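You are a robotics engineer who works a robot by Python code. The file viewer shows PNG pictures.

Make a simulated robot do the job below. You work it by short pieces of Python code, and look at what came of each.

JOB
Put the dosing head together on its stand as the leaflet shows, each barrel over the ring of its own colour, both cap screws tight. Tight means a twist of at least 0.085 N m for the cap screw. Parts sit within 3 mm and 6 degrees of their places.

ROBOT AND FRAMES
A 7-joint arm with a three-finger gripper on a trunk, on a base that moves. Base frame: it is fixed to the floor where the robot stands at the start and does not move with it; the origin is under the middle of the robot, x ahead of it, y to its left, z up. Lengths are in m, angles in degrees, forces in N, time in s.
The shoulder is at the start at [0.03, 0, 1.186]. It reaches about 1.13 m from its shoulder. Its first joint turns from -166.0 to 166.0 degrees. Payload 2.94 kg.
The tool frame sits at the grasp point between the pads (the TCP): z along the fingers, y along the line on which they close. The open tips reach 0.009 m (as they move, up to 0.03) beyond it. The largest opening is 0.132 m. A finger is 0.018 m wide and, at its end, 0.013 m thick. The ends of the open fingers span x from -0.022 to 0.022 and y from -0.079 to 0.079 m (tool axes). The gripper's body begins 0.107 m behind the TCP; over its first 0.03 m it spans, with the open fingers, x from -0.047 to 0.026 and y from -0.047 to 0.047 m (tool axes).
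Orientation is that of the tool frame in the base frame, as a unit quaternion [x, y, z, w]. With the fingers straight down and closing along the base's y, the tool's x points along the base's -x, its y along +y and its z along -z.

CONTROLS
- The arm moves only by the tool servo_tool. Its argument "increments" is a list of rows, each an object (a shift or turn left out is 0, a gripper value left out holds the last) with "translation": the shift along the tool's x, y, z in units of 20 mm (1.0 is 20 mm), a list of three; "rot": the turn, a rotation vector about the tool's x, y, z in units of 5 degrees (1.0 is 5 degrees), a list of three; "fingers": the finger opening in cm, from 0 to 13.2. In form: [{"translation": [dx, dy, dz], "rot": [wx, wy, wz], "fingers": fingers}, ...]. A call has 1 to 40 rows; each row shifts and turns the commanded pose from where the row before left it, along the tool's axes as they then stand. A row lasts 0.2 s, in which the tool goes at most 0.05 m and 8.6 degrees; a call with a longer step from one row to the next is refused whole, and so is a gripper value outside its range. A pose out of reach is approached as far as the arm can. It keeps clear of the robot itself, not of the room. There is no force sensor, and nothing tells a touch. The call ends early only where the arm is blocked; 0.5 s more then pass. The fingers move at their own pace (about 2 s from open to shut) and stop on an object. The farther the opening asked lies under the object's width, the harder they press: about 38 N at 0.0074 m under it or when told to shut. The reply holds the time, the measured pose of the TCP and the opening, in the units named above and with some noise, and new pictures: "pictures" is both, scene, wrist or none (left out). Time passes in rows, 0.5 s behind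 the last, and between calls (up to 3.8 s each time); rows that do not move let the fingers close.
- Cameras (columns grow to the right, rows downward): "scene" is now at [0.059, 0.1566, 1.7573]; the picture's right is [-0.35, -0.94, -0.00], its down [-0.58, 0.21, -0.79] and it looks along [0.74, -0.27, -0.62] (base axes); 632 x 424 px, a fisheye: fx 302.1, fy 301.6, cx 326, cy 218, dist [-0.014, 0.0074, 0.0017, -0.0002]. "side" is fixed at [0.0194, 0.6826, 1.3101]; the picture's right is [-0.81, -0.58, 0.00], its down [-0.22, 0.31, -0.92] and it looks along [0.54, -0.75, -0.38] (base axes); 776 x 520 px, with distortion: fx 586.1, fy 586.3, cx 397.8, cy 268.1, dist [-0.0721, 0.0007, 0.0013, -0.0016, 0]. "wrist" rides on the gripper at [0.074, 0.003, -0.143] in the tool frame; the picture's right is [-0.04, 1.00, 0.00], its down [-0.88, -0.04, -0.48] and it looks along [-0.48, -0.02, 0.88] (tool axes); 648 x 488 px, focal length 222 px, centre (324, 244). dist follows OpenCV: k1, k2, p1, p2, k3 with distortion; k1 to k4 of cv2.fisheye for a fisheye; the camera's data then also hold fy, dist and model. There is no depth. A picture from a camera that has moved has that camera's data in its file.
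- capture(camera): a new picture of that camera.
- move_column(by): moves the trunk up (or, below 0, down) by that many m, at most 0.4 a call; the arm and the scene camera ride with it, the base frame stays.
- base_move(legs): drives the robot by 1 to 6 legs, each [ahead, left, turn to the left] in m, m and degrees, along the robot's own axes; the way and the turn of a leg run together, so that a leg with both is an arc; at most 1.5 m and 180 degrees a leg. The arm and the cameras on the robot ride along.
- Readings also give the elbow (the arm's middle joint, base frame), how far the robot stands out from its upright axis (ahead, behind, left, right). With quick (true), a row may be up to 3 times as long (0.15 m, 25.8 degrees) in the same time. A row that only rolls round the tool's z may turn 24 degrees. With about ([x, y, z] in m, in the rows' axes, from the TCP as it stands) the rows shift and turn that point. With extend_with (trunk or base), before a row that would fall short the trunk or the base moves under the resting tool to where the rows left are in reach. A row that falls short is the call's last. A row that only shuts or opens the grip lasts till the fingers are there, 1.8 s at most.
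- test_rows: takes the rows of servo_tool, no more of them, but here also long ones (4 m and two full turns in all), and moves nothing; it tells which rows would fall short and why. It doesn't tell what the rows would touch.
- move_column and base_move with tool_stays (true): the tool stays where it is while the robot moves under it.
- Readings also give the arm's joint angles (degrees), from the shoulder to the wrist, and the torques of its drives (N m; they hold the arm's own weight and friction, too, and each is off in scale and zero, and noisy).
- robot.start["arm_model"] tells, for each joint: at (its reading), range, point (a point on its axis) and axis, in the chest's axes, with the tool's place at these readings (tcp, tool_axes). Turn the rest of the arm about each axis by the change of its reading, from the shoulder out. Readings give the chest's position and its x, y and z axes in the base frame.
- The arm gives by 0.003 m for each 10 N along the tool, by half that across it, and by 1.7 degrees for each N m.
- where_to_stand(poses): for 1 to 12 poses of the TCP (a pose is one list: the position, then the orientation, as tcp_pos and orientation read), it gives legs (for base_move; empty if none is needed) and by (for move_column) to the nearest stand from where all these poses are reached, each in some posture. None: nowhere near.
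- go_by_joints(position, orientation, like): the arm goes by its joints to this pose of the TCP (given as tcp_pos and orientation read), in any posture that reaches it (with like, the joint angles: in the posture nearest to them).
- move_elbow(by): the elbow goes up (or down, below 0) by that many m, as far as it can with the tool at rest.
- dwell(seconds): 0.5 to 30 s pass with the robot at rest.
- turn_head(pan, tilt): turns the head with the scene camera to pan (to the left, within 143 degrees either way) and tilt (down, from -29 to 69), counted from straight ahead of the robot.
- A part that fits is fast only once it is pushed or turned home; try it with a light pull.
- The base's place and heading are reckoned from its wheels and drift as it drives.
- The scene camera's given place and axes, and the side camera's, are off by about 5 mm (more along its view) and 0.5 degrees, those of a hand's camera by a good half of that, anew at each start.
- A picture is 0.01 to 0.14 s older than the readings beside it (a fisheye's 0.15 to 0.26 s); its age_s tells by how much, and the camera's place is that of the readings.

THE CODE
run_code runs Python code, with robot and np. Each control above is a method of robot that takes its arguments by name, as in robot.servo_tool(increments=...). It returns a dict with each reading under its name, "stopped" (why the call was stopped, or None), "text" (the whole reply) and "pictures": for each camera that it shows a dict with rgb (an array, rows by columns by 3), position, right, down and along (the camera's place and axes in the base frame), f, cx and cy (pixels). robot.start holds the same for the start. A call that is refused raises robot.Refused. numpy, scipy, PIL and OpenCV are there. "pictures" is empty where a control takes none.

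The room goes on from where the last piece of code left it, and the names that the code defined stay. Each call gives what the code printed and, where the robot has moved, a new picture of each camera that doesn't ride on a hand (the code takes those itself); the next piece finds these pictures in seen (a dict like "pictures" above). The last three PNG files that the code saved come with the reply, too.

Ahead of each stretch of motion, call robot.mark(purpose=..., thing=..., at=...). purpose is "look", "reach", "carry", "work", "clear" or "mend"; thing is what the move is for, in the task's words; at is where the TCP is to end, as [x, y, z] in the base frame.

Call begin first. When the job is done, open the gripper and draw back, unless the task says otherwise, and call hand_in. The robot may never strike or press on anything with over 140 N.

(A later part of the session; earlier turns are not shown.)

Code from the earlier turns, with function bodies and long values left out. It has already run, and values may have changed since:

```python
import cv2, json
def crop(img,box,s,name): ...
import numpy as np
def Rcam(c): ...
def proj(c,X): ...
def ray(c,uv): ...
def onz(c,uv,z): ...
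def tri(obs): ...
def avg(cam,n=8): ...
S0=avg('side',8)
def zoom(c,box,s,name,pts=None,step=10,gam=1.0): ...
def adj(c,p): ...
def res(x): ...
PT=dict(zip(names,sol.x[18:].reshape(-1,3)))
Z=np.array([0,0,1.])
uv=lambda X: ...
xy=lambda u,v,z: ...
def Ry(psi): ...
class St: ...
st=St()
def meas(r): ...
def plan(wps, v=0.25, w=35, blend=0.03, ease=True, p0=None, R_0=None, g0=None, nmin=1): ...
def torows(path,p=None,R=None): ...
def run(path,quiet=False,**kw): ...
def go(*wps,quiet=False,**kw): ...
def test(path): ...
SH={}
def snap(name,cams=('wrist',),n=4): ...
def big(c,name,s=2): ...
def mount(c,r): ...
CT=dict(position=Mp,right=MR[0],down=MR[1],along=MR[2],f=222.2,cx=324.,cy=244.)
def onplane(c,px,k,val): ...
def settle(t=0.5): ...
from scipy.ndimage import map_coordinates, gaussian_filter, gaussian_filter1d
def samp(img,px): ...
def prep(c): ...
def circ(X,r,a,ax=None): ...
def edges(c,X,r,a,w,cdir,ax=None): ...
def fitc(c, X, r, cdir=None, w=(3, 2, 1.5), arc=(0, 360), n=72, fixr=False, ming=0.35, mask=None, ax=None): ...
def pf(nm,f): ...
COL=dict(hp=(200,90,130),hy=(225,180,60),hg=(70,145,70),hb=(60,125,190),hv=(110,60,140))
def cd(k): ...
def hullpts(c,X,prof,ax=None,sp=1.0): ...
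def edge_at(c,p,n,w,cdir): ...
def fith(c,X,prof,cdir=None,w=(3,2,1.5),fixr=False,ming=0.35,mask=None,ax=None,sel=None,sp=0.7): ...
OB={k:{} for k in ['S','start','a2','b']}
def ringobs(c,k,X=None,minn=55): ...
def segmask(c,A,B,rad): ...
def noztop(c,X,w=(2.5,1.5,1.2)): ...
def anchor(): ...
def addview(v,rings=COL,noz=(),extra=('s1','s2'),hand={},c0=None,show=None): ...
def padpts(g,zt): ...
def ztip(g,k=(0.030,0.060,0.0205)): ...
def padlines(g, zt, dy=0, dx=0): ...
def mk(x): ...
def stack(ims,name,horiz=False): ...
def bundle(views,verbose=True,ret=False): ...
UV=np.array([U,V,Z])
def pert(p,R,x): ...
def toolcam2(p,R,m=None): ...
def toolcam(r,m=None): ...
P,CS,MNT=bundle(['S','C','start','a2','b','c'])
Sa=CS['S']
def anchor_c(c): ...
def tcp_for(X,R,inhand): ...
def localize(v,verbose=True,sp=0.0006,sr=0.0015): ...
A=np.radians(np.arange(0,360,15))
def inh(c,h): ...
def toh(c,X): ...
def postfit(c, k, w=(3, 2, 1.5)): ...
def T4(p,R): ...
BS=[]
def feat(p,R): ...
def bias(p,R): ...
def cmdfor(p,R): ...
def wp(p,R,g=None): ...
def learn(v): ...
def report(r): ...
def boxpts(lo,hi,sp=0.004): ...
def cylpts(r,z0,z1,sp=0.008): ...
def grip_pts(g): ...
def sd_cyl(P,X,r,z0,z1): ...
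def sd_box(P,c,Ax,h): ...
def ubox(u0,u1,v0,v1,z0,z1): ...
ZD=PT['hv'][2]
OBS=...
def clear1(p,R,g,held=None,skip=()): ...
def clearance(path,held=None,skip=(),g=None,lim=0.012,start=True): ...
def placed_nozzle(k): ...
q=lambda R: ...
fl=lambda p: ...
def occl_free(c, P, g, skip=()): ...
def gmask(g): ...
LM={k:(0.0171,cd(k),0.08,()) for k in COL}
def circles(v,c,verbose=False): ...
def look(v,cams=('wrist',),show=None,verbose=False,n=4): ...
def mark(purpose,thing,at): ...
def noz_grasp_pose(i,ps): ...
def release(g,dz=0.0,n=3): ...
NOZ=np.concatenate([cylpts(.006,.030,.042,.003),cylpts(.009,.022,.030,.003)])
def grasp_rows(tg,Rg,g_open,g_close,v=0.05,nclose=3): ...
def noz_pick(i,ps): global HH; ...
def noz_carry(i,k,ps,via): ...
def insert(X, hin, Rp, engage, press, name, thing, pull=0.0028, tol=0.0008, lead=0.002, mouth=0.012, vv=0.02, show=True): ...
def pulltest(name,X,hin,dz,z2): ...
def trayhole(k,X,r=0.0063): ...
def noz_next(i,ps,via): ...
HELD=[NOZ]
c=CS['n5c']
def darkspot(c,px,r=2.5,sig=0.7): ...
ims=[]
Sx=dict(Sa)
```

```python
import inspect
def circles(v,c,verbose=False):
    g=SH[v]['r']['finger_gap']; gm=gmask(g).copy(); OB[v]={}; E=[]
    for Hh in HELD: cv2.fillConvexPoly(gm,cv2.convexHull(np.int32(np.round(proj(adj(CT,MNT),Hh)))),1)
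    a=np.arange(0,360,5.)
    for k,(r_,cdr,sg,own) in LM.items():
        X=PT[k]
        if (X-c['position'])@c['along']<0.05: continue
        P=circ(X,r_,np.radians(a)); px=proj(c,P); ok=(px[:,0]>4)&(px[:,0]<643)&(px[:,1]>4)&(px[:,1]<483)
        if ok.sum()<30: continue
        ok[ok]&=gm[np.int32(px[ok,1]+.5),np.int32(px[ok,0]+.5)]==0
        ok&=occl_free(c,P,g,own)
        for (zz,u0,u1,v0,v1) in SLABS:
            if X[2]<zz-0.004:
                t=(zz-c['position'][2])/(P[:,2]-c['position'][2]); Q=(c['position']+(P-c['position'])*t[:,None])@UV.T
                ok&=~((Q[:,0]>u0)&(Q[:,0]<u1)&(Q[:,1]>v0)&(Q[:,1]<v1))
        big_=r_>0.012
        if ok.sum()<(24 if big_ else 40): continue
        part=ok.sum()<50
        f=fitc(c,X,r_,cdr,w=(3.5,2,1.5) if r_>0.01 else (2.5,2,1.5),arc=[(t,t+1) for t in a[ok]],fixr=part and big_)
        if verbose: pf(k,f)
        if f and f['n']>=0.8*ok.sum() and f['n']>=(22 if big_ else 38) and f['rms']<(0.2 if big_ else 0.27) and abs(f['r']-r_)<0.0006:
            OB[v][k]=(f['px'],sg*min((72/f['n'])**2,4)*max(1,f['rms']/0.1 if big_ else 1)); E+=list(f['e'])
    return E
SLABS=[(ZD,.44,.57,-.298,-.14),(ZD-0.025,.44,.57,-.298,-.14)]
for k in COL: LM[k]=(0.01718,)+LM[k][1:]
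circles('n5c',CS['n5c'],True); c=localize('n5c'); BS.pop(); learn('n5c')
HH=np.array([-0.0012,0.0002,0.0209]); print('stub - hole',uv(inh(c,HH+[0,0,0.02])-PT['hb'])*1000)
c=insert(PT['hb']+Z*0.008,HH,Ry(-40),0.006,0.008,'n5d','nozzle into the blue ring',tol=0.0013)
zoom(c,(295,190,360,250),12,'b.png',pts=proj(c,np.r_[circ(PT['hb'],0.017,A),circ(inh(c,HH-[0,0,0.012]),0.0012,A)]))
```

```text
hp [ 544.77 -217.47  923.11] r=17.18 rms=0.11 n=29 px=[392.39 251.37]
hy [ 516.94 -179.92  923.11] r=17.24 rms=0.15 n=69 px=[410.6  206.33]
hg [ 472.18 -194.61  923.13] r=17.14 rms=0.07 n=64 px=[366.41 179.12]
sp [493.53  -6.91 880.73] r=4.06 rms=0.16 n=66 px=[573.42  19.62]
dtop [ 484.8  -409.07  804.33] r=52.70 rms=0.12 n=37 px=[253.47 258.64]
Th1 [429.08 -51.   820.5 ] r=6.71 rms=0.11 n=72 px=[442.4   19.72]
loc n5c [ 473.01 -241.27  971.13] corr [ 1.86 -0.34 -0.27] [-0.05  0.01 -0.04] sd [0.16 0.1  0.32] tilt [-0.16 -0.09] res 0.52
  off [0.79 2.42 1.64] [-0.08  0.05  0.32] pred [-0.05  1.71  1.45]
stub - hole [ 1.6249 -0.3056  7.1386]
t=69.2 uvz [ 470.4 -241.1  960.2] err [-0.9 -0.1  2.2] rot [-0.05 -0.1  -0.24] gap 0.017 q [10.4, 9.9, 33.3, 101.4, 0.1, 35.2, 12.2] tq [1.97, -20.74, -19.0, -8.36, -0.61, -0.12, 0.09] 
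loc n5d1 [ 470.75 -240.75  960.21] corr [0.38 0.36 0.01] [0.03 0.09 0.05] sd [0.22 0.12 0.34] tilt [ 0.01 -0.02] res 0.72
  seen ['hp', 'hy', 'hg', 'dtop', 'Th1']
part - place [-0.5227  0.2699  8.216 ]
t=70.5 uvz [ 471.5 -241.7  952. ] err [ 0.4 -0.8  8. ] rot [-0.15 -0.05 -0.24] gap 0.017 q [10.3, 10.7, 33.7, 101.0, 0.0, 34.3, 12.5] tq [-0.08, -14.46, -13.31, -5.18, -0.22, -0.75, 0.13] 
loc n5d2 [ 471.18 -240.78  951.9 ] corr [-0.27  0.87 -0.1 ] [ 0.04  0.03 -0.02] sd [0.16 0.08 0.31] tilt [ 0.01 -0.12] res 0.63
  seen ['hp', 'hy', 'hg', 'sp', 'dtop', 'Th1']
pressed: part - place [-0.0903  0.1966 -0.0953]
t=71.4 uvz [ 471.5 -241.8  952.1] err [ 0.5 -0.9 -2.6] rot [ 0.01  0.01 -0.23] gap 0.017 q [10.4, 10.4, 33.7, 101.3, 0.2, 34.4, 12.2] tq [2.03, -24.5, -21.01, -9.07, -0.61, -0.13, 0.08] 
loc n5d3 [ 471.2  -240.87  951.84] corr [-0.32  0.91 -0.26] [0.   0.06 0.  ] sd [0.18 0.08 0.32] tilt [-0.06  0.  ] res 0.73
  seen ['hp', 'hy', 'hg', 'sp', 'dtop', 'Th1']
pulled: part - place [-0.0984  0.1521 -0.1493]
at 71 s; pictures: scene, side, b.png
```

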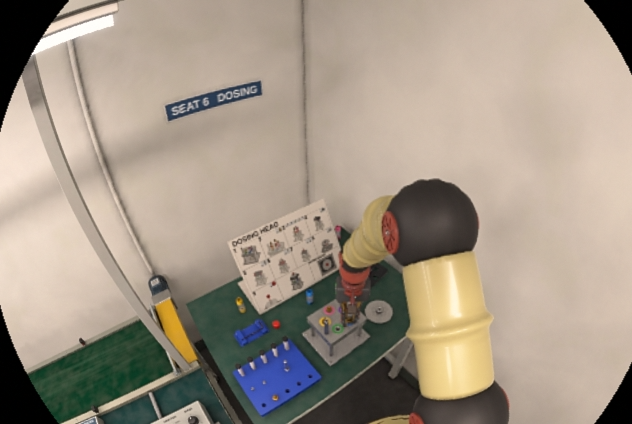

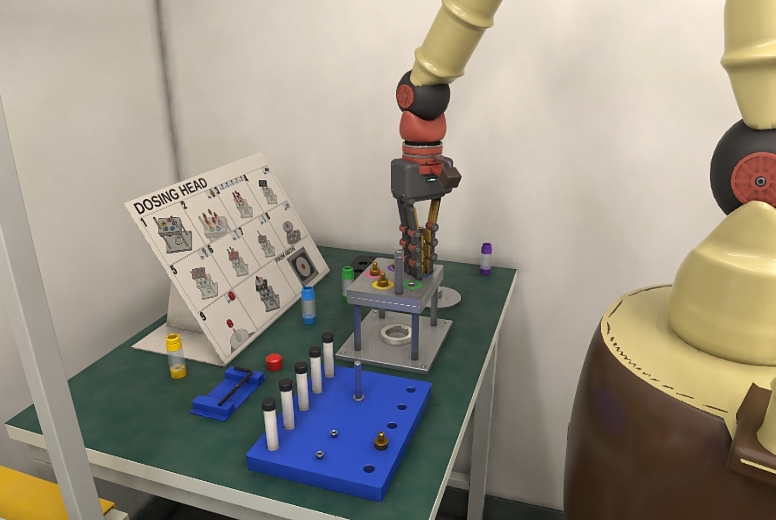

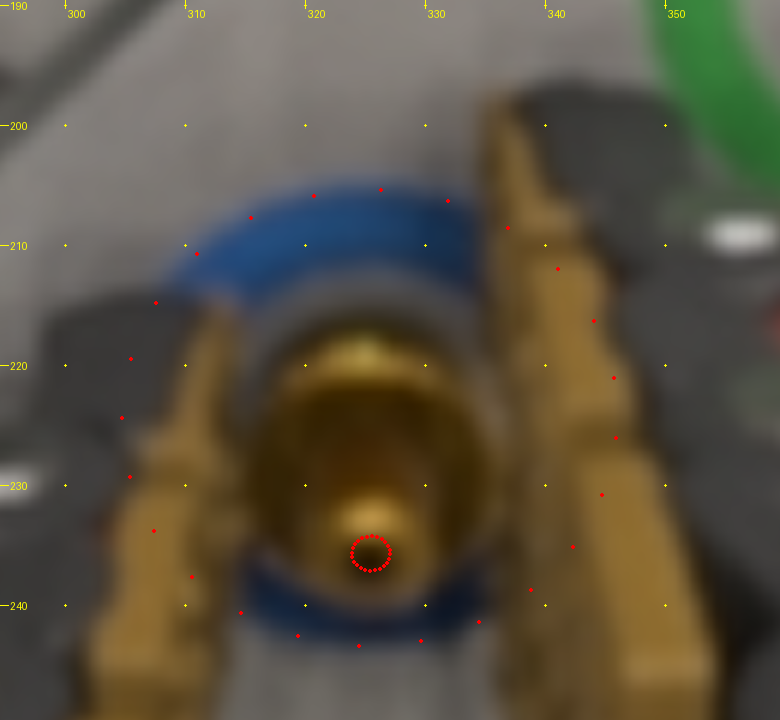

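```python
Ca=CS['C']
for a,b in [((178,362),(100,505)),((120,290),(60,350))]:
    pass
# the frame post is upright: intersect the two cameras' bearings
def bearing(c,px): d=uv(ray(c,px)); return uv(c['position'])[:2],d[:2]/np.linalg.norm(d[:2])
def cross2(a,b): t=np.linalg.solve(np.c_[a[1],-b[1]],b[0]-a[0]); return a[0]+t[0]*a[1]
print(cross2(bearing(Ca,(120,290)),bearing(Sa,(55,350))),cross2(bearing(Ca,(120,290)),bearing(CS['b'],(570,368))))
OBS['frame']=ubox(.60,.68,.235,.31,0.7,2.0); OBS['ctl']=ubox(.30,.56,.29,.6,0.7,0.92)
placed_nozzle('hb'); HELD=[]
noz_next(4,-75,[((0.432,-0.20,0.997),-44),((0.425,-0.09,0.995),-55)])
zoom(CS['n4a'],(295,190,360,250),12,'b.png',pts=proj(CS['n4a'],circ(PT['Nc4'],0.009,A)))
```

```text
[0.6779 0.2967] [0.7267 0.3113]
  clearance {'nhb': (np.float64(3.0), 0), 'postL': (np.float64(6.8), 4), 'nshb': (np.float64(8.3), 0), 'Ns4': (np.float64(10.4), 13)} rows 14
t=75.4 uvz [426.8  82.2 873.5] err [-1.4  1.6 -0. ] rot [0.25 0.24 0.01] gap 0.0265 q [-30.1, 7.7, 42.9, 110.3, 1.0, 19.0, 86.7] tq [0.03, -20.88, -18.29, -5.62, -0.09, -0.31, 0.1] 
t=75.9 uvz [426.8  82.  873.7] err [-1.4  1.5  0.2] rot [0.33 0.15 0.01] gap 0.0265 q [-30.1, 7.7, 42.9, 110.3, 1.1, 18.9, 86.5] tq [-0.05, -20.4, -18.59, -5.87, -0.14, -0.29, 0.08] 
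loc n4a [427.17  81.73 873.46] corr [ 0.35 -0.31 -0.24] [ 0.03 -0.03 -0.05] sd [0.16 0.16 0.36] tilt [-0.12  0.36] res 0.7
  seen ['s1', 's2', 'Nc4', 'Th1', 'Th2', 'Th3', 'Th5']
  off [-1.27  2.68  1.75] [0.14 0.3  0.17] pred [-0.25  1.53  1.8 ]
part in tool [-1.5699  1.0595 43.9371]
at 76 s; pictures: scene, side, c.png, b.png
```

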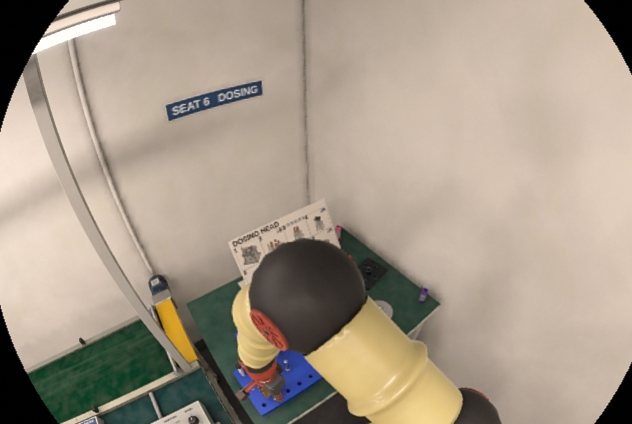

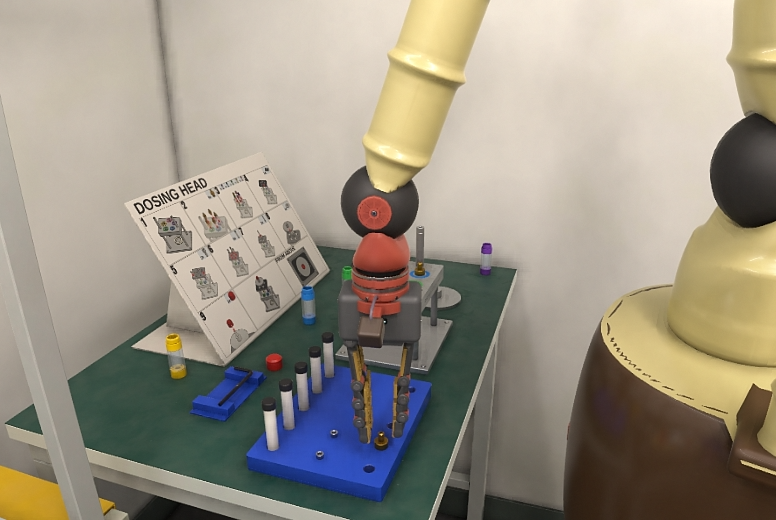

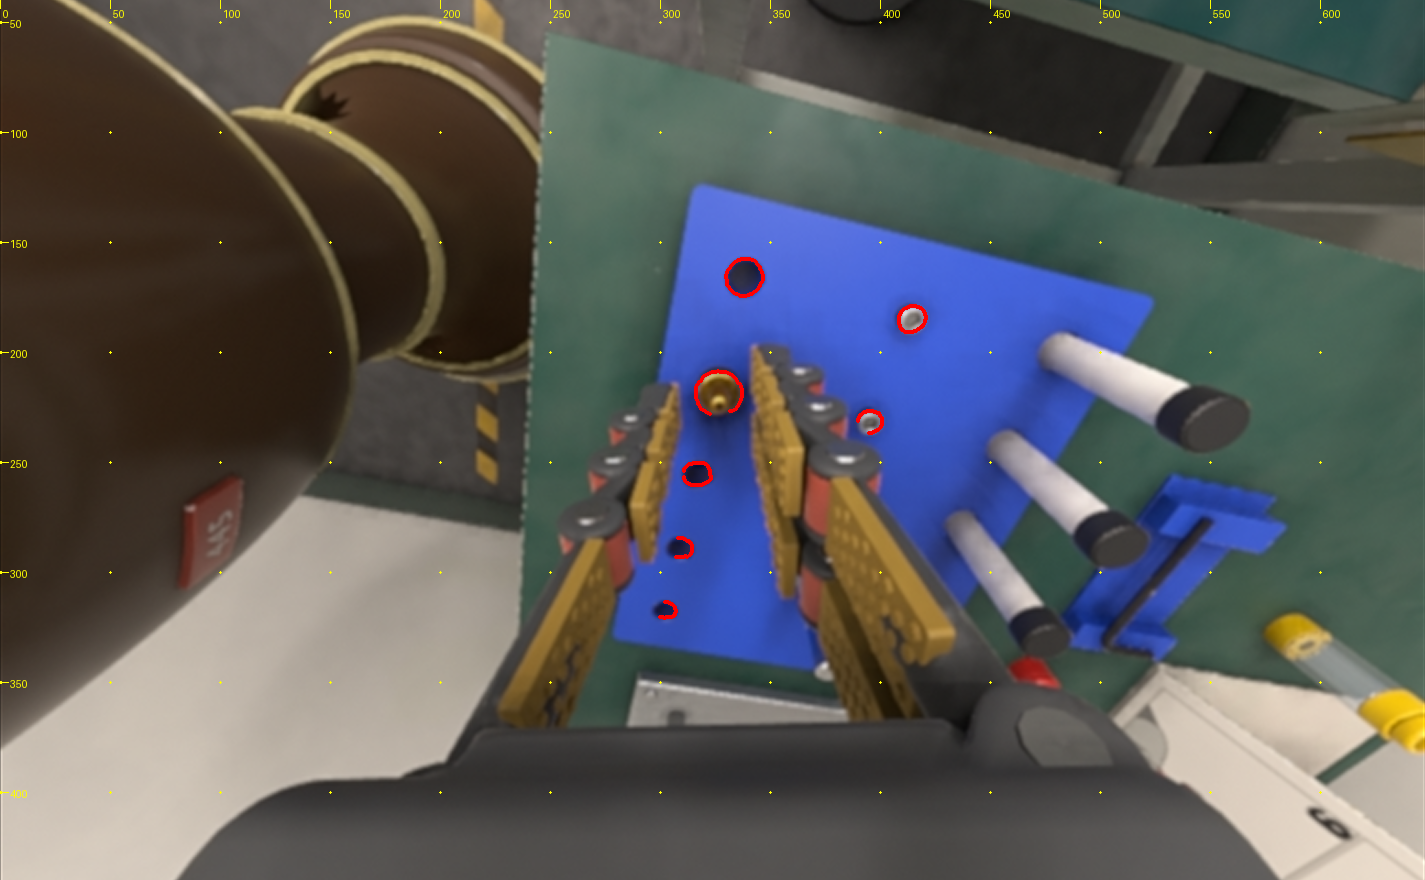

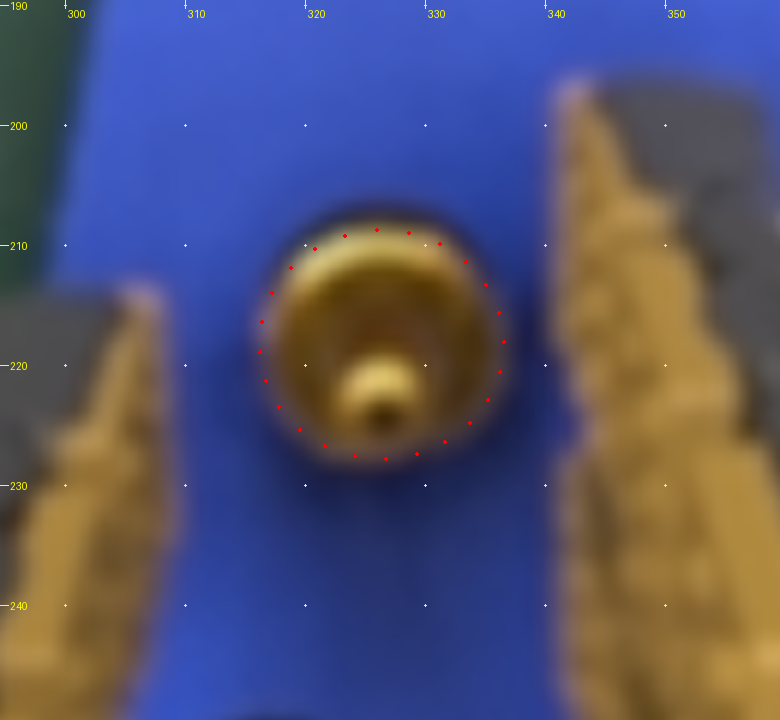

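```python
OBS['frame']=ubox(.63,.74,.265,.34,0.7,2.0)
H=np.array([0.0001,0.00035,0.0225]); HELD=[NOZ]
noz_pick(4,-75)
noz_carry(4,'hg',-110,[((0.428,0.05,0.92),-80),((0.425,-0.08,0.995),-98),((0.425,-0.18,0.997),-110)])
p=darkspot(CS['n4c'],(325.4,234.5),r=3); hx=onplane(adj(CT,MNT),p,2,HH[2]-0.011); print(p,hx*1000)
```

```text
clearance {} rows 8
t=78.8 uvz [427.5  80.5 851.2] err [-0.7 -0.1 -0.8] rot [-0.16  0.17  0.01] gap 0.0168 q [-30.3, 10.3, 44.2, 108.7, -0.5, 16.7, 88.2] tq [0.16, -21.22, -18.24, -5.5, -0.18, -0.25, 0.11] 
loc n4b [428.45  81.16 851.27] corr [0.96 0.68 0.07] [ 0.02 -0.    0.02] sd [0.19 0.14 0.41] tilt [-0.16 -0.14] res 0.7
  seen ['s1', 's2', 'Th5']
part in tool [-0.358   0.0284 21.7562]
  clearance {'postL': (np.float64(5.6), 10), 'deck': (np.float64(6.8), 12)} rows 13
t=81.8 uvz [ 471.1 -193.7  971.7] err [-0.8  0.9 -0.2] rot [-0.41  0.05 -0.26] gap 0.0168 q [5.1, 6.4, 33.8, 104.3, -0.5, 35.2, 87.9] tq [-0.17, -21.47, -20.72, -9.34, -0.14, -0.16, 0.1] 
t=82.3 uvz [ 470.5 -193.3  972.4] err [-1.3  1.2  0.5] rot [-0.41  0.05 -0.26] gap 0.0168 q [5.1, 6.5, 33.8, 104.2, -0.5, 35.3, 87.9] tq [-0.01, -22.29, -20.2, -8.82, -0.13, -0.28, 0.04] 
loc n4c [ 471.45 -193.97  971.79] corr [ 0.91 -0.63 -0.61] [0.03 0.05 0.06] sd [0.16 0.21 0.29] tilt [-0.1  -0.38] res 0.67
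  seen ['hp', 'hy', 'hv', 'Th1', 'Th2']
  off [-0.35  3.21  1.66] [-0.32  0.16 -0.  ] pred [0.03 2.59 1.74]
stub - hole [-0.4517  0.3247  6.907 ]
[325.55 235.25] [-1.764   0.2474 10.7562]
at 82 s; pictures: scene, side, a.png, b.png
```

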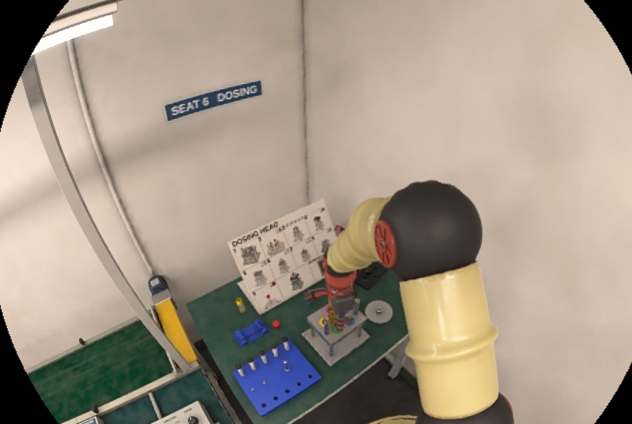

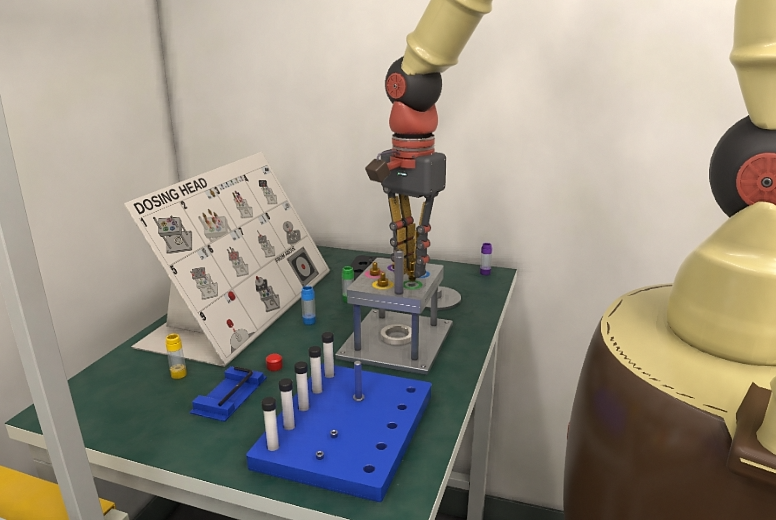

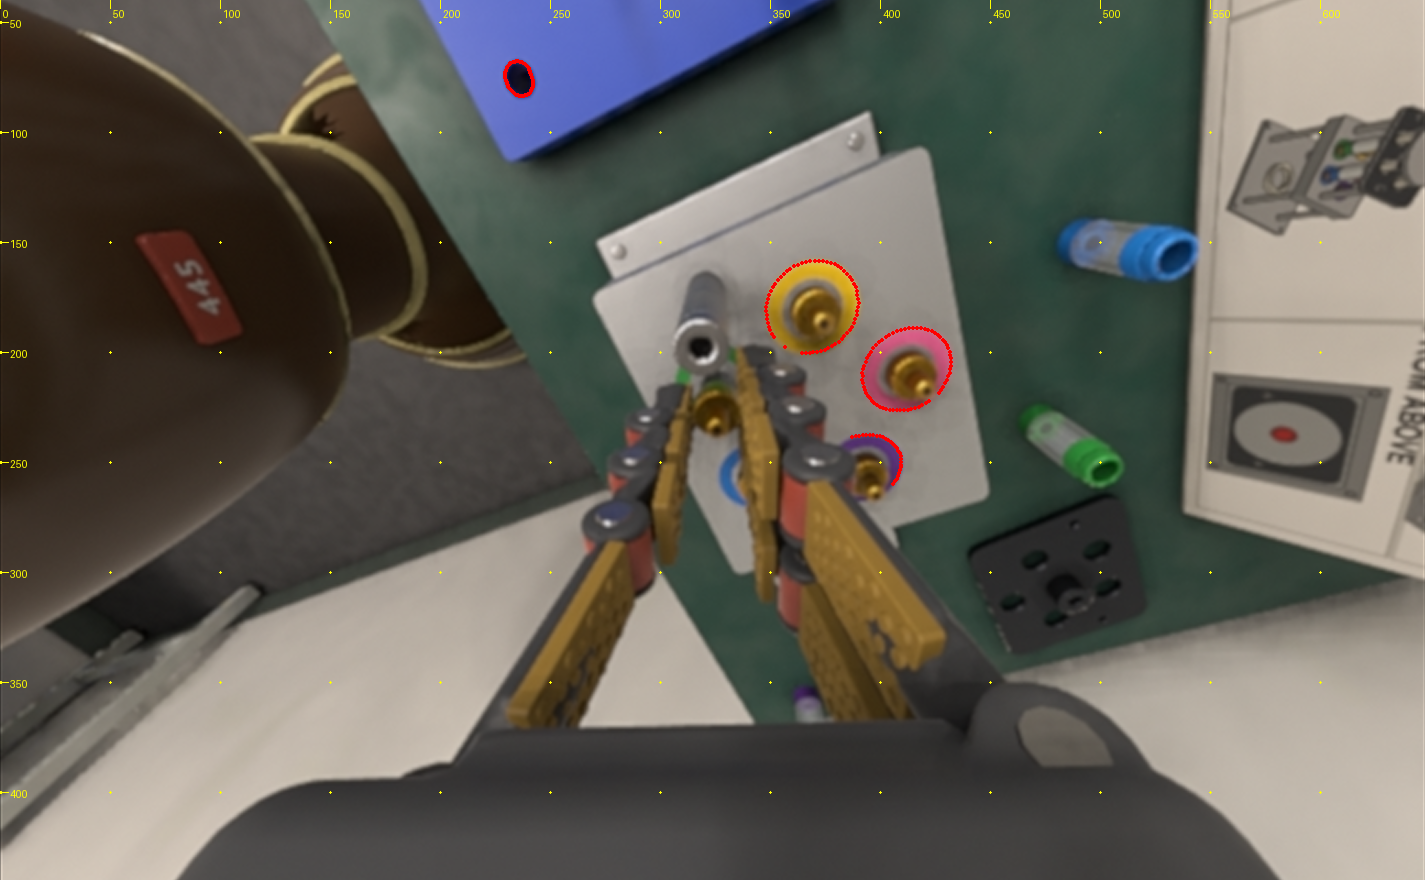

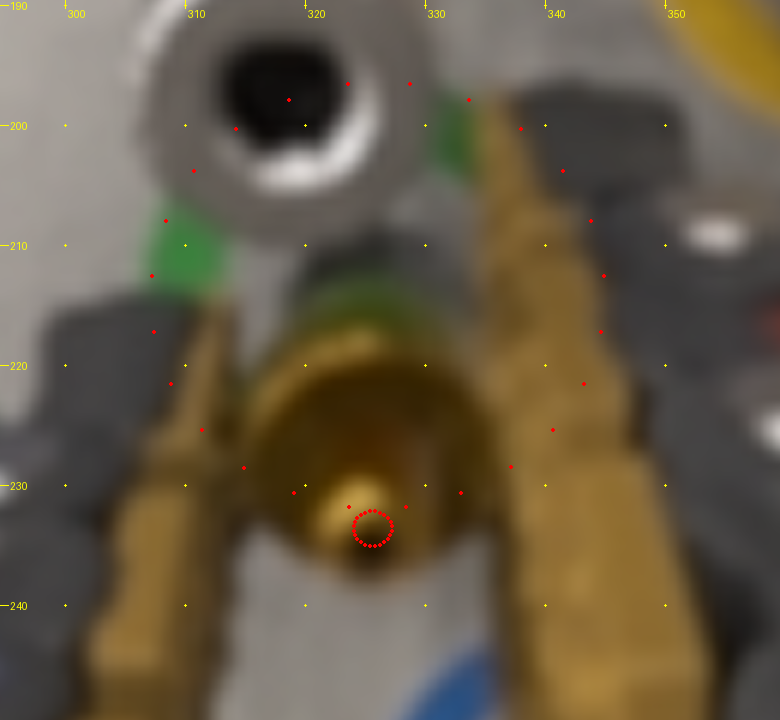

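```python
HH[:2]=[-0.0005,0.0003]
c=insert(PT['hg']+Z*0.008,HH,Ry(-110),0.006,0.008,'n4d','nozzle into the green ring',tol=0.0013)
placed_nozzle('hg')
# measure the barrels in the views so far
zoom(CS['n4c'],(455,125,560,270),8,'a.png')
zoom(CS['n4a'],(560,300,648,395),9,'b.png')
zoom(CS['n5c'],(560,215,648,285),10,'c.png')
```

```text
t=83.7 uvz [ 471.3 -194.5  962.2] err [-0.8 -0.5  3.3] rot [ 0.2  -0.16  0.23] gap 0.0168 q [5.6, 7.3, 34.4, 104.0, 0.4, 33.9, 86.3] tq [-0.11, -20.4, -18.6, -8.32, -0.27, -0.43, 0.08] 
loc n4d1 [ 471.56 -195.19  960.98] corr [ 0.24 -0.66 -1.22] [-0.03  0.02  0.07] sd [0.11 0.17 0.24] tilt [0.13 0.17] res 0.28
  seen ['hp', 'hy', 'hb', 'hv', 'Th1', 'Th2']
part - place [-0.4645 -1.0976  8.0983]
t=85.2 uvz [ 472.  -194.4  952.8] err [0.2 0.2 7.9] rot [ 0.26 -0.    0.23] gap 0.0168 q [5.5, 8.5, 34.8, 103.3, 0.4, 33.4, 86.3] tq [1.6, -15.7, -16.05, -8.07, -0.74, -2.01, 0.12] 
loc n4d2 [ 471.84 -194.82  952.3 ] corr [-0.14 -0.39 -0.5 ] [-0.02  0.04  0.05] sd [0.12 0.17 0.23] tilt [-0.03  0.24] res 0.3
  seen ['hp', 'hy', 'hb', 'Th1', 'Th2']
pressed: part - place [-0.2506 -0.6982 -0.5806]
t=86.2 uvz [ 472.  -194.4  952.8] err [ 0.1  0.2 -2.3] rot [0.27 0.01 0.24] gap 0.0168 q [5.6, 8.0, 34.9, 103.7, 0.5, 33.3, 86.1] tq [2.27, -25.23, -22.23, -10.03, -0.55, -0.35, 0.07] 
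loc n4d3 [ 471.82 -194.72  952.37] corr [-0.16 -0.3  -0.43] [0.02 0.06 0.09] sd [0.13 0.16 0.23] tilt [-0.06  0.28] res 0.37
  seen ['hp', 'hy', 'hb', 'hv', 'Th1', 'Th2']
pulled: part - place [-0.2764 -0.588  -0.5122]
at 86 s; pictures: scene, side, a.png, b.png, c.png
```

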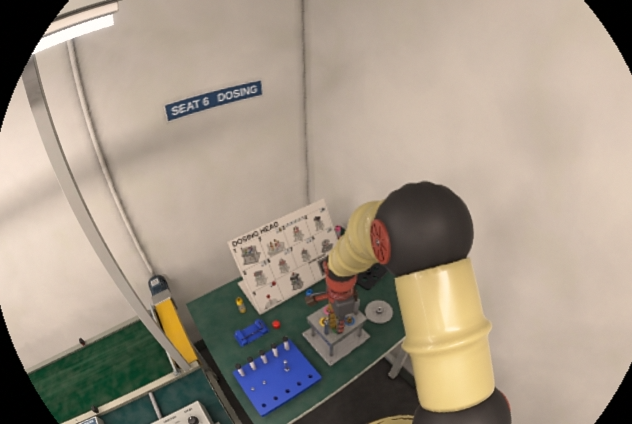

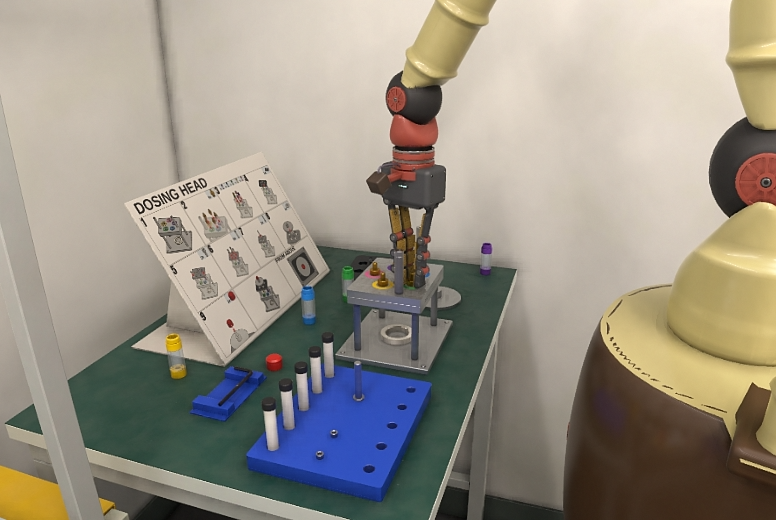

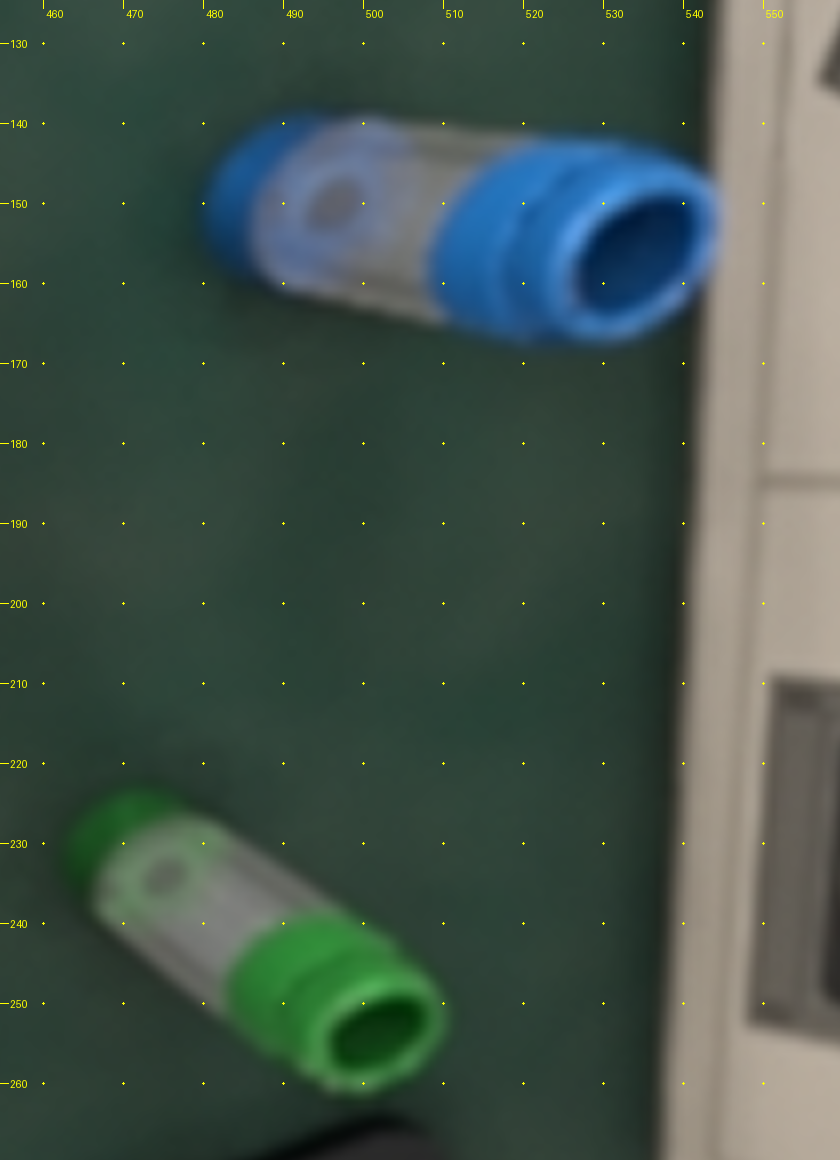

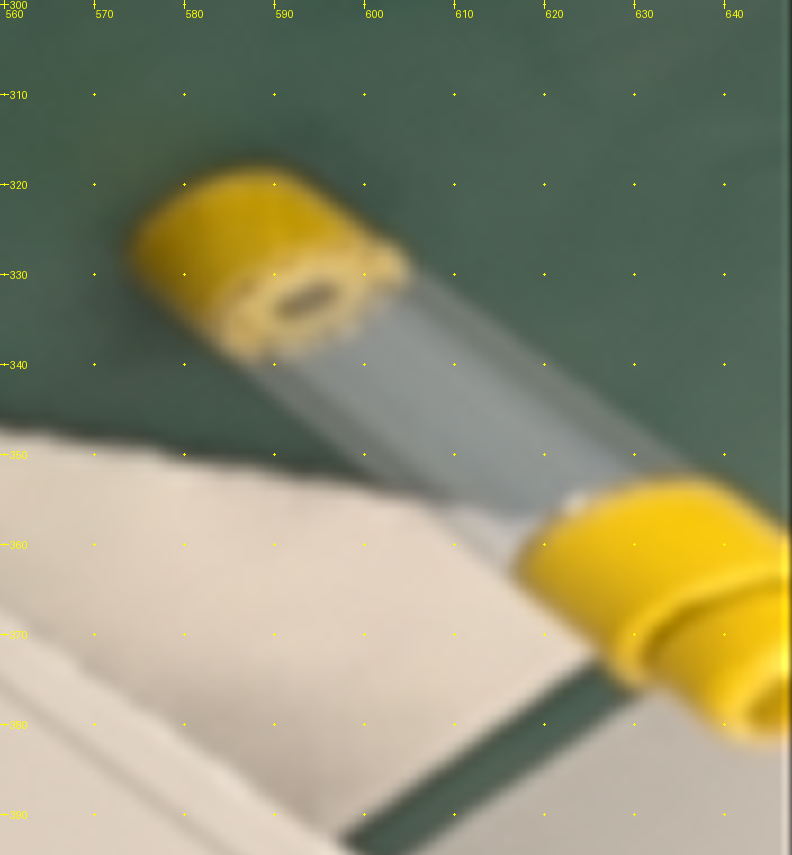

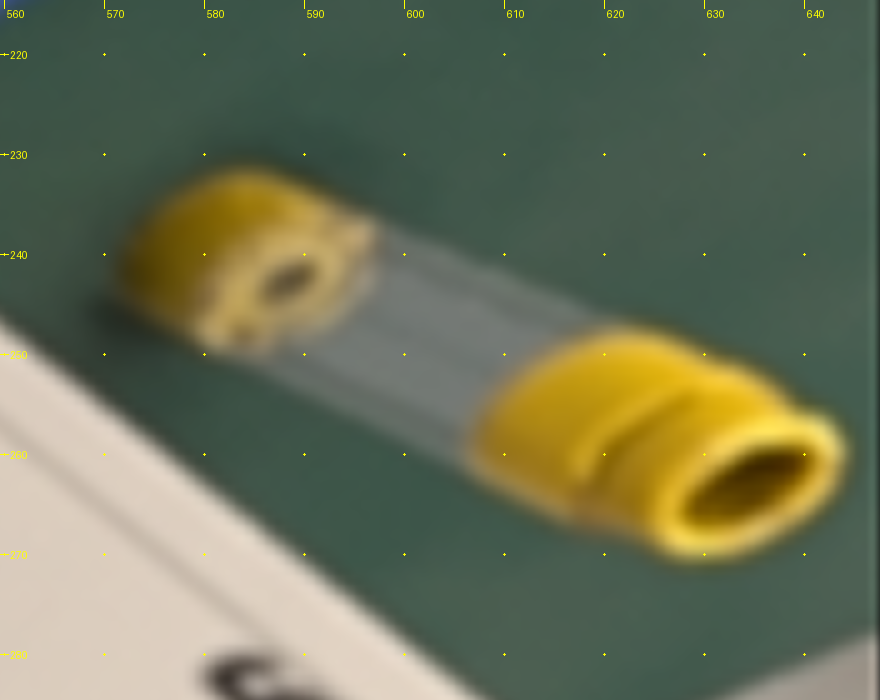

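```python
def cam(v):
    if v=='S': c=dict(CS['S']); c['rgb']=S0['rgb']; return c
    c=CS[v]; 
    if v in SH: c['rgb']=SH[v]['wrist']['rgb']
    return c
BC=dict(y=(1,0.8,-0.3),b=(-0.3,0.3,1),g=(-0.3,1,-0.3),v=(0.6,-0.6,1),p=(1,-0.4,0.2))
def bartop(c,k,X=None,w=(3,2,1.5)):
    X=PT['B'+k] if X is None else X
    return fitc(c,X,0.0072,(1,1,1),w=w)   # the dark bore
for k,vs in [('b',['n4c','n5c','n2c','a2','S']),('g',['n4c','n5c','n2c','a2','b','S']),('y',['n5c','n3c','n2c','a2','S']),('v',['n5c','n3c','a2','start','S'])]:
    ob=[]
    for v in vs:
        c=cam(v); f=bartop(c,k); pf(k+' '+v,f)
        if f: ob.append((c,f['px']))
    X,r_=tri(ob); print('==',k,uv(X)*1000,r_)
def model_pts(X,prof,ax=None): return np.concatenate([circ(X+(Z if ax is None else ax)*dz,r,A,ax) for r,dz in prof])
pr=[(0.0095,0),(0.011,-0.008),(0.011,-0.0715)]
ims=[zoom(cam('n4c'),(470,130,550,175),12,None,pts=proj(cam('n4c'),model_pts(PT['Bb'],pr))),zoom(cam('n5c'),(565,225,648,275),12,None,pts=proj(cam('n5c'),model_pts(PT['By'],pr)))]
stack(ims,'a.png')
zoom(cam('S'),(160,328,195,383),20,'b.png',pts=proj(cam('S'),model_pts(PT['By'],pr)))
```

```text
b n4c [ 684.8  -236.96  868.59] r=7.09 rms=0.14 n=68 px=[533.97 156.39]
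b n5c [ 684.65 -236.53  868.59] r=6.65 rms=0.18 n=62 px=[425.86 302.43]
b n2c [ 684.73 -236.41  868.59] r=6.59 rms=0.13 n=72 px=[315.1 293.6]
b a2 [ 685.7  -237.11  868.59] r=6.34 rms=0.13 n=72 px=[369.5  290.91]
b S [ 684.93 -237.09  868.59] r=7.72 rms=0.22 n=64 px=[306.86 287.52]
== b [ 684.8595 -236.7771  868.7067] [array([ 0.2, -0.2]), array([-0. ,  0.2]), array([-0.3,  0.1]), array([ 0.2, -0.3]), array([-0.,  0.])]
g n4c [ 651.07 -348.87  868.59] r=6.99 rms=0.17 n=72 px=[501.63 253.71]
g n5c [ 650.18 -348.07  868.59] r=6.26 rms=0.09 n=72 px=[350.34 326.11]
g n2c [ 650.37 -348.3   868.59] r=6.68 rms=0.18 n=72 px=[231.98 276.83]
g a2 [ 650.82 -348.72  868.59] r=5.96 rms=0.09 n=72 px=[310.43 281.78]
g b [ 650.31 -347.92  868.59] r=6.06 rms=0.13 n=67 px=[170.99 319.72]
g S [ 650.1  -347.26  868.59] r=6.46 rms=0.13 n=71 px=[347.4  268.08]
== g [ 650.9701 -348.7301  868.0377] [array([-0.4, -0.3]), array([-0. ,  0.2]), array([-0.1,  0.1]), array([ 0. , -0.1]), array([-0.1,  0. ]), array([-0.1, -0.1])]
y n5c [803.48  -3.02 868.59] r=6.68 rms=0.25 n=68 px=[634.22 263.3 ]
y n3c [803.52  -2.85 868.59] r=6.55 rms=0.17 n=72 px=[537.14 298.24]
y n2c [802.41  -3.02 868.59] r=5.66 rms=0.16 n=67 px=[459.79 343.94]
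y a2 [804.23  -2.46 868.59] r=5.38 rms=0.14 n=72 px=[480.21 324.18]
y S [803.11  -2.84 868.59] r=7.14 rms=0.18 n=69 px=[171.91 336.46]
== y [803.249   -2.9118 868.6701] [array([ 0.1, -0.1]), array([-0. , -0.1]), array([-0. ,  0.4]), array([-0.1, -0.3]), array([-0.1, -0.1])]
v n5c [ 411.55 -575.58  868.59] r=7.09 rms=0.13 n=69 px=[132.18 313.45]
v n3c [ 411.71 -575.63  868.59] r=7.61 rms=0.20 n=68 px=[ 41.1 284.6]
v a2 [ 411.79 -576.82  868.59] r=7.45 rms=0.18 n=68 px=[131.86 165.67]
v start [ 412.04 -575.82  868.59] r=5.27 rms=0.20 n=61 px=[298.74 247.61]
v S [ 412.07 -575.59  868.59] r=8.23 rms=0.21 n=63 px=[486.52 243.64]
== v [ 411.8251 -575.9852  868.5969] [array([0.1, 0.2]), array([-0.1,  0.2]), array([ 0.6, -0. ]), array([-0.1, -0.1]), array([ 0.1, -0. ])]
at 86 s; pictures: a.png, b.png
```

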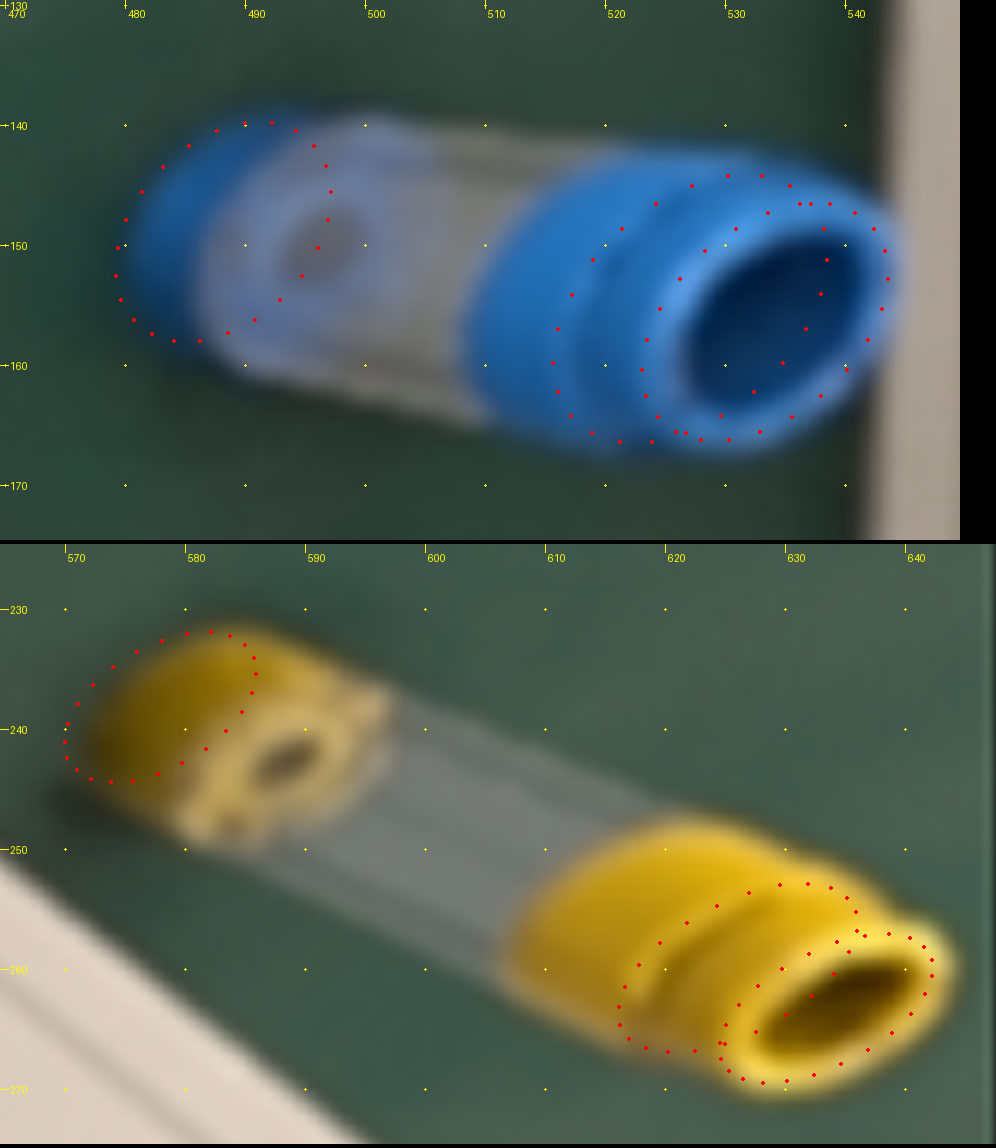

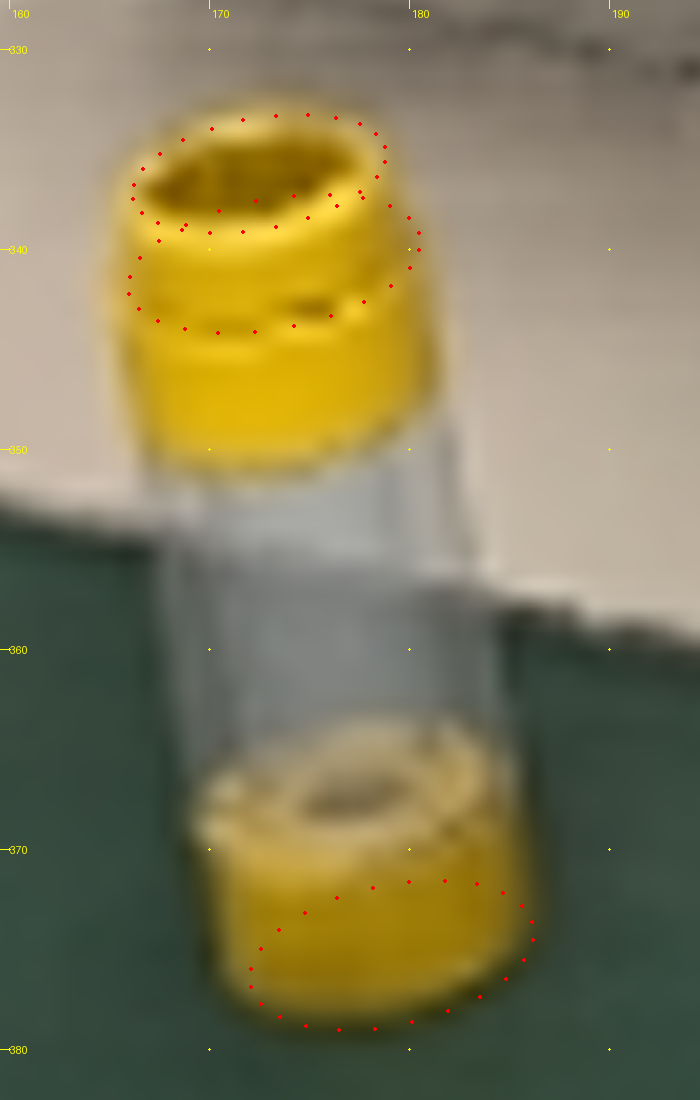

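```python
Sx=cam('S'); img=S0['rgb'].astype(int)
for vv in range(300,520,15):
    row=img[vv,540:660].sum(1); k=np.argmin(np.diff(gaussian_filter1d(row.astype(float),1))); px=(540+k+.5,vv)
    d=ray(Sx,px); p=Sx['position']; t=-(p[:2]@d[:2])/(d[:2]@d[:2]); X=p+t*d; print(px,np.round(uv(X),3),round(np.hypot(*X[:2]),3))
ZT=0.798; ZB=0.8686
for k,X in dict(b=(684.85,-236.8),g=(650.7,-348.5),y=(803.25,-2.9),v=(411.8,-575.9)).items(): PT['B'+k]=xy(X[0]/1000,X[1]/1000,ZB)
for k in 'ybgvp': OBS['B'+k]=('c',PT['B'+k],.012,ZT,ZB)
OBS['table']=ubox(.345,.965,-.622,.22,.76,ZT)
import itertools
ZC=ZD+0.0077; LB=0.0705
def bar_obs(k): return {'b'+k:('c',PT[k],.012,ZC,ZC+LB-0.008),'bn'+k:('c',PT[k],.010,ZC,ZC+LB)}
pss=np.arange(-180,180,10); Tb={}
for dep in (0.026,):
  for k in COL:
    for ps in pss:
        P=grip_pts(0.029)@Ry(ps).T+np.array([*PT[k][:2],ZC+LB-dep+0.0297])
        Tb[k,ps,'post']=min(sd_cyl(P,*OBS[n][1:]).min() for n in('postL','postR'))
        for j in COL:
            if j!=k: Tb[k,ps,j]=min(sd_cyl(P,*o[1:]).min() for o in bar_obs(j).values())
for order in [('hv','hb','hg','hy','hp'),('hv','hp','hb','hg','hy'),('hv','hp','hg','hb','hy')]:
    print(order)
    for i,k in enumerate(order):
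        print('  ',k,' '.join('%d:%d'%(ps,cl*1000) for ps in pss for cl in [min([Tb[k,ps,'post']]+[Tb[k,ps,j] for j in order[:i]])] if cl>0.003))
for k in 'vbgyp':
    print('pick',k,' '.join('%d:%d'%(ps,1000*min(clear1(PT['B'+k]+Z*0.004,Ry(ps),0.036,skip=('B'+k,)).values())) for ps in range(-180,180,20)))
```

```text
(np.float64(621.5), 300) [ 0.163 -0.015  1.022] 0.164
(np.float64(610.5), 315) [ 0.173 -0.013  1.002] 0.173
(np.float64(608.5), 330) [ 0.172 -0.013  0.982] 0.173
(np.float64(613.5), 345) [ 0.164 -0.015  0.962] 0.164
(np.float64(626.5), 360) [ 0.146 -0.017  0.943] 0.147
(np.float64(580.5), 375) [ 0.197 -0.008  0.917] 0.197
(np.float64(577.5), 390) [ 0.198 -0.008  0.895] 0.198
(np.float64(573.5), 405) [ 0.2   -0.007  0.873] 0.2
(np.float64(570.5), 420) [ 0.201 -0.007  0.849] 0.201
(np.float64(567.5), 435) [ 0.202 -0.007  0.825] 0.202
(np.float64(566.5), 450) [ 0.2   -0.007  0.801] 0.2
(np.float64(565.5), 465) [ 0.198 -0.008  0.776] 0.199
(np.float64(564.5), 480) [ 0.197 -0.008  0.75 ] 0.197
(np.float64(563.5), 495) [ 0.195 -0.009  0.723] 0.195
(np.float64(564.5), 510) [ 0.19  -0.01   0.696] 0.19
('hv', 'hb', 'hg', 'hy', 'hp')
   hv -180:3 -170:7 -160:10 -150:14 -140:18 -130:21 -120:18 -110:14 -100:9 -90:4 -20:7 -10:12 0:16 10:20 20:21 30:16 40:12 50:8 60:5
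   hb -50:4 -40:8 -30:9 -20:4 110:6 120:6 130:3
   hg -120:5 -110:8 -100:11 -90:6 -80:3 50:4 60:6 70:11 80:15 90:15 100:11 110:8 120:5
   hy -180:9 -170:12 -160:7 -40:4 -30:9 -20:10 -10:7 0:3 170:5
   hp -110:5 -100:10 -90:15 -80:10 -70:5
('hv', 'hp', 'hb', 'hg', 'hy')
   hv -180:3 -170:7 -160:10 -150:14 -140:18 -130:21 -120:18 -110:14 -100:9 -90:4 -20:7 -10:12 0:16 10:20 20:21 30:16 40:12 50:8 60:5
   hp -160:3 -150:7 -140:10 -130:13 -120:18 -110:22 -100:19 -90:15 -80:10 -70:5 0:5 10:11 20:16 30:20 40:22 50:17 60:13 70:9 80:6
   hb -50:4 -40:8 -30:9 -20:4 110:6 120:6 130:3
   hg -120:5 -110:8 -100:11 -90:6 -80:3 50:4 60:6 70:11 80:15 90:15 100:11 110:8 120:5
   hy -40:4 -30:9 -20:10 -10:7 0:3
('hv', 'hp', 'hg', 'hb', 'hy')
   hv -180:3 -170:7 -160:10 -150:14 -140:18 -130:21 -120:18 -110:14 -100:9 -90:4 -20:7 -10:12 0:16 10:20 20:21 30:16 40:12 50:8 60:5
   hp -160:3 -150:7 -140:10 -130:13 -120:18 -110:22 -100:19 -90:15 -80:10 -70:5 0:5 10:11 20:16 30:20 40:22 50:17 60:13 70:9 80:6
   hg -160:4 -150:9 -140:13 -130:16 -120:19 -110:15 -100:11 -90:6 -80:3 50:4 60:6 70:11 80:15 90:19 100:16 110:13 120:9 130:4
   hb 110:6 120:6 130:3
   hy -40:4 -30:9 -20:10 -10:7 0:3
pick v -180:11 -160:10 -140:10 -120:8 -100:11 -80:11 -60:8 -40:10 -20:10 0:11 20:10 40:-16 60:-34 80:-41 100:-42 120:-36 140:-19 160:7
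pick b -180:44 -160:42 -140:37 -120:36 -100:39 -80:39 -60:36 -40:37 -20:42 0:44 20:44 40:44 60:42 80:41 100:41 120:42 140:44 160:44
pick g -180:44 -160:44 -140:44 -120:44 -100:44 -80:44 -60:44 -40:44 -20:44 0:44 20:44 40:44 60:44 80:44 100:44 120:44 140:44 160:44
pick y -180:5 -160:0 -140:0 -120:3 -100:7 -80:9 -60:13 -40:7 -20:4 0:5 20:4 40:7 60:7 80:7 100:12 120:-3 140:-3 160:-3
pick p -180:34 -160:30 -140:27 -120:23 -100:0 -80:-3 -60:-3 -40:14 -20:27 0:34 20:30 40:7 60:-11 80:-17 100:-18 120:-13 140:4 160:27
at 86 s; pictures: none, as the robot has not moved
```

```python
for D in (0.78,0.80,0.82,0.84,0.86,0.88):
    for z in (0.872,0.97):
        X=np.array([D*np.cos(-0.05),D*np.sin(-0.05),z])
        t=robot.test_rows(increments=torows([(st.p+Z*0.1,st.R,3),(X,Ry(-20),3)]))['text']; print(D,z,t[:230].replace('\n',' | '))
for D in (0.36,0.39):
    for z in (0.87,1.0,1.12):
        X=np.array([D*np.cos(0.4),D*np.sin(0.4),z])
        t=robot.test_rows(increments=torows([(st.p+Z*0.1,st.R,3),(X,Ry(-20),3)]))['text']; print(D,z,t[:230].replace('\n',' | '))
```

```text
0.78 0.872 every row is in reach
0.78 0.97 every row is in reach
0.8 0.872 every row is in reach
0.8 0.97 every row is in reach
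0.82 0.872 every row is in reach
0.82 0.97 every row is in reach
0.84 0.872 every row is in reach
0.84 0.97 every row is in reach
0.86 0.872 every row is in reach
0.86 0.97 every row is in reach
0.88 0.872 every row is in reach
0.88 0.97 every row is in reach
0.36 0.87 every row is in reach
0.36 1.0 every row is in reach
0.36 1.12 every row is in reach
0.39 0.87 every row is in reach
0.39 1.0 every row is in reach
0.39 1.12 every row is in reach
at 86 s; pictures: scene, side
```

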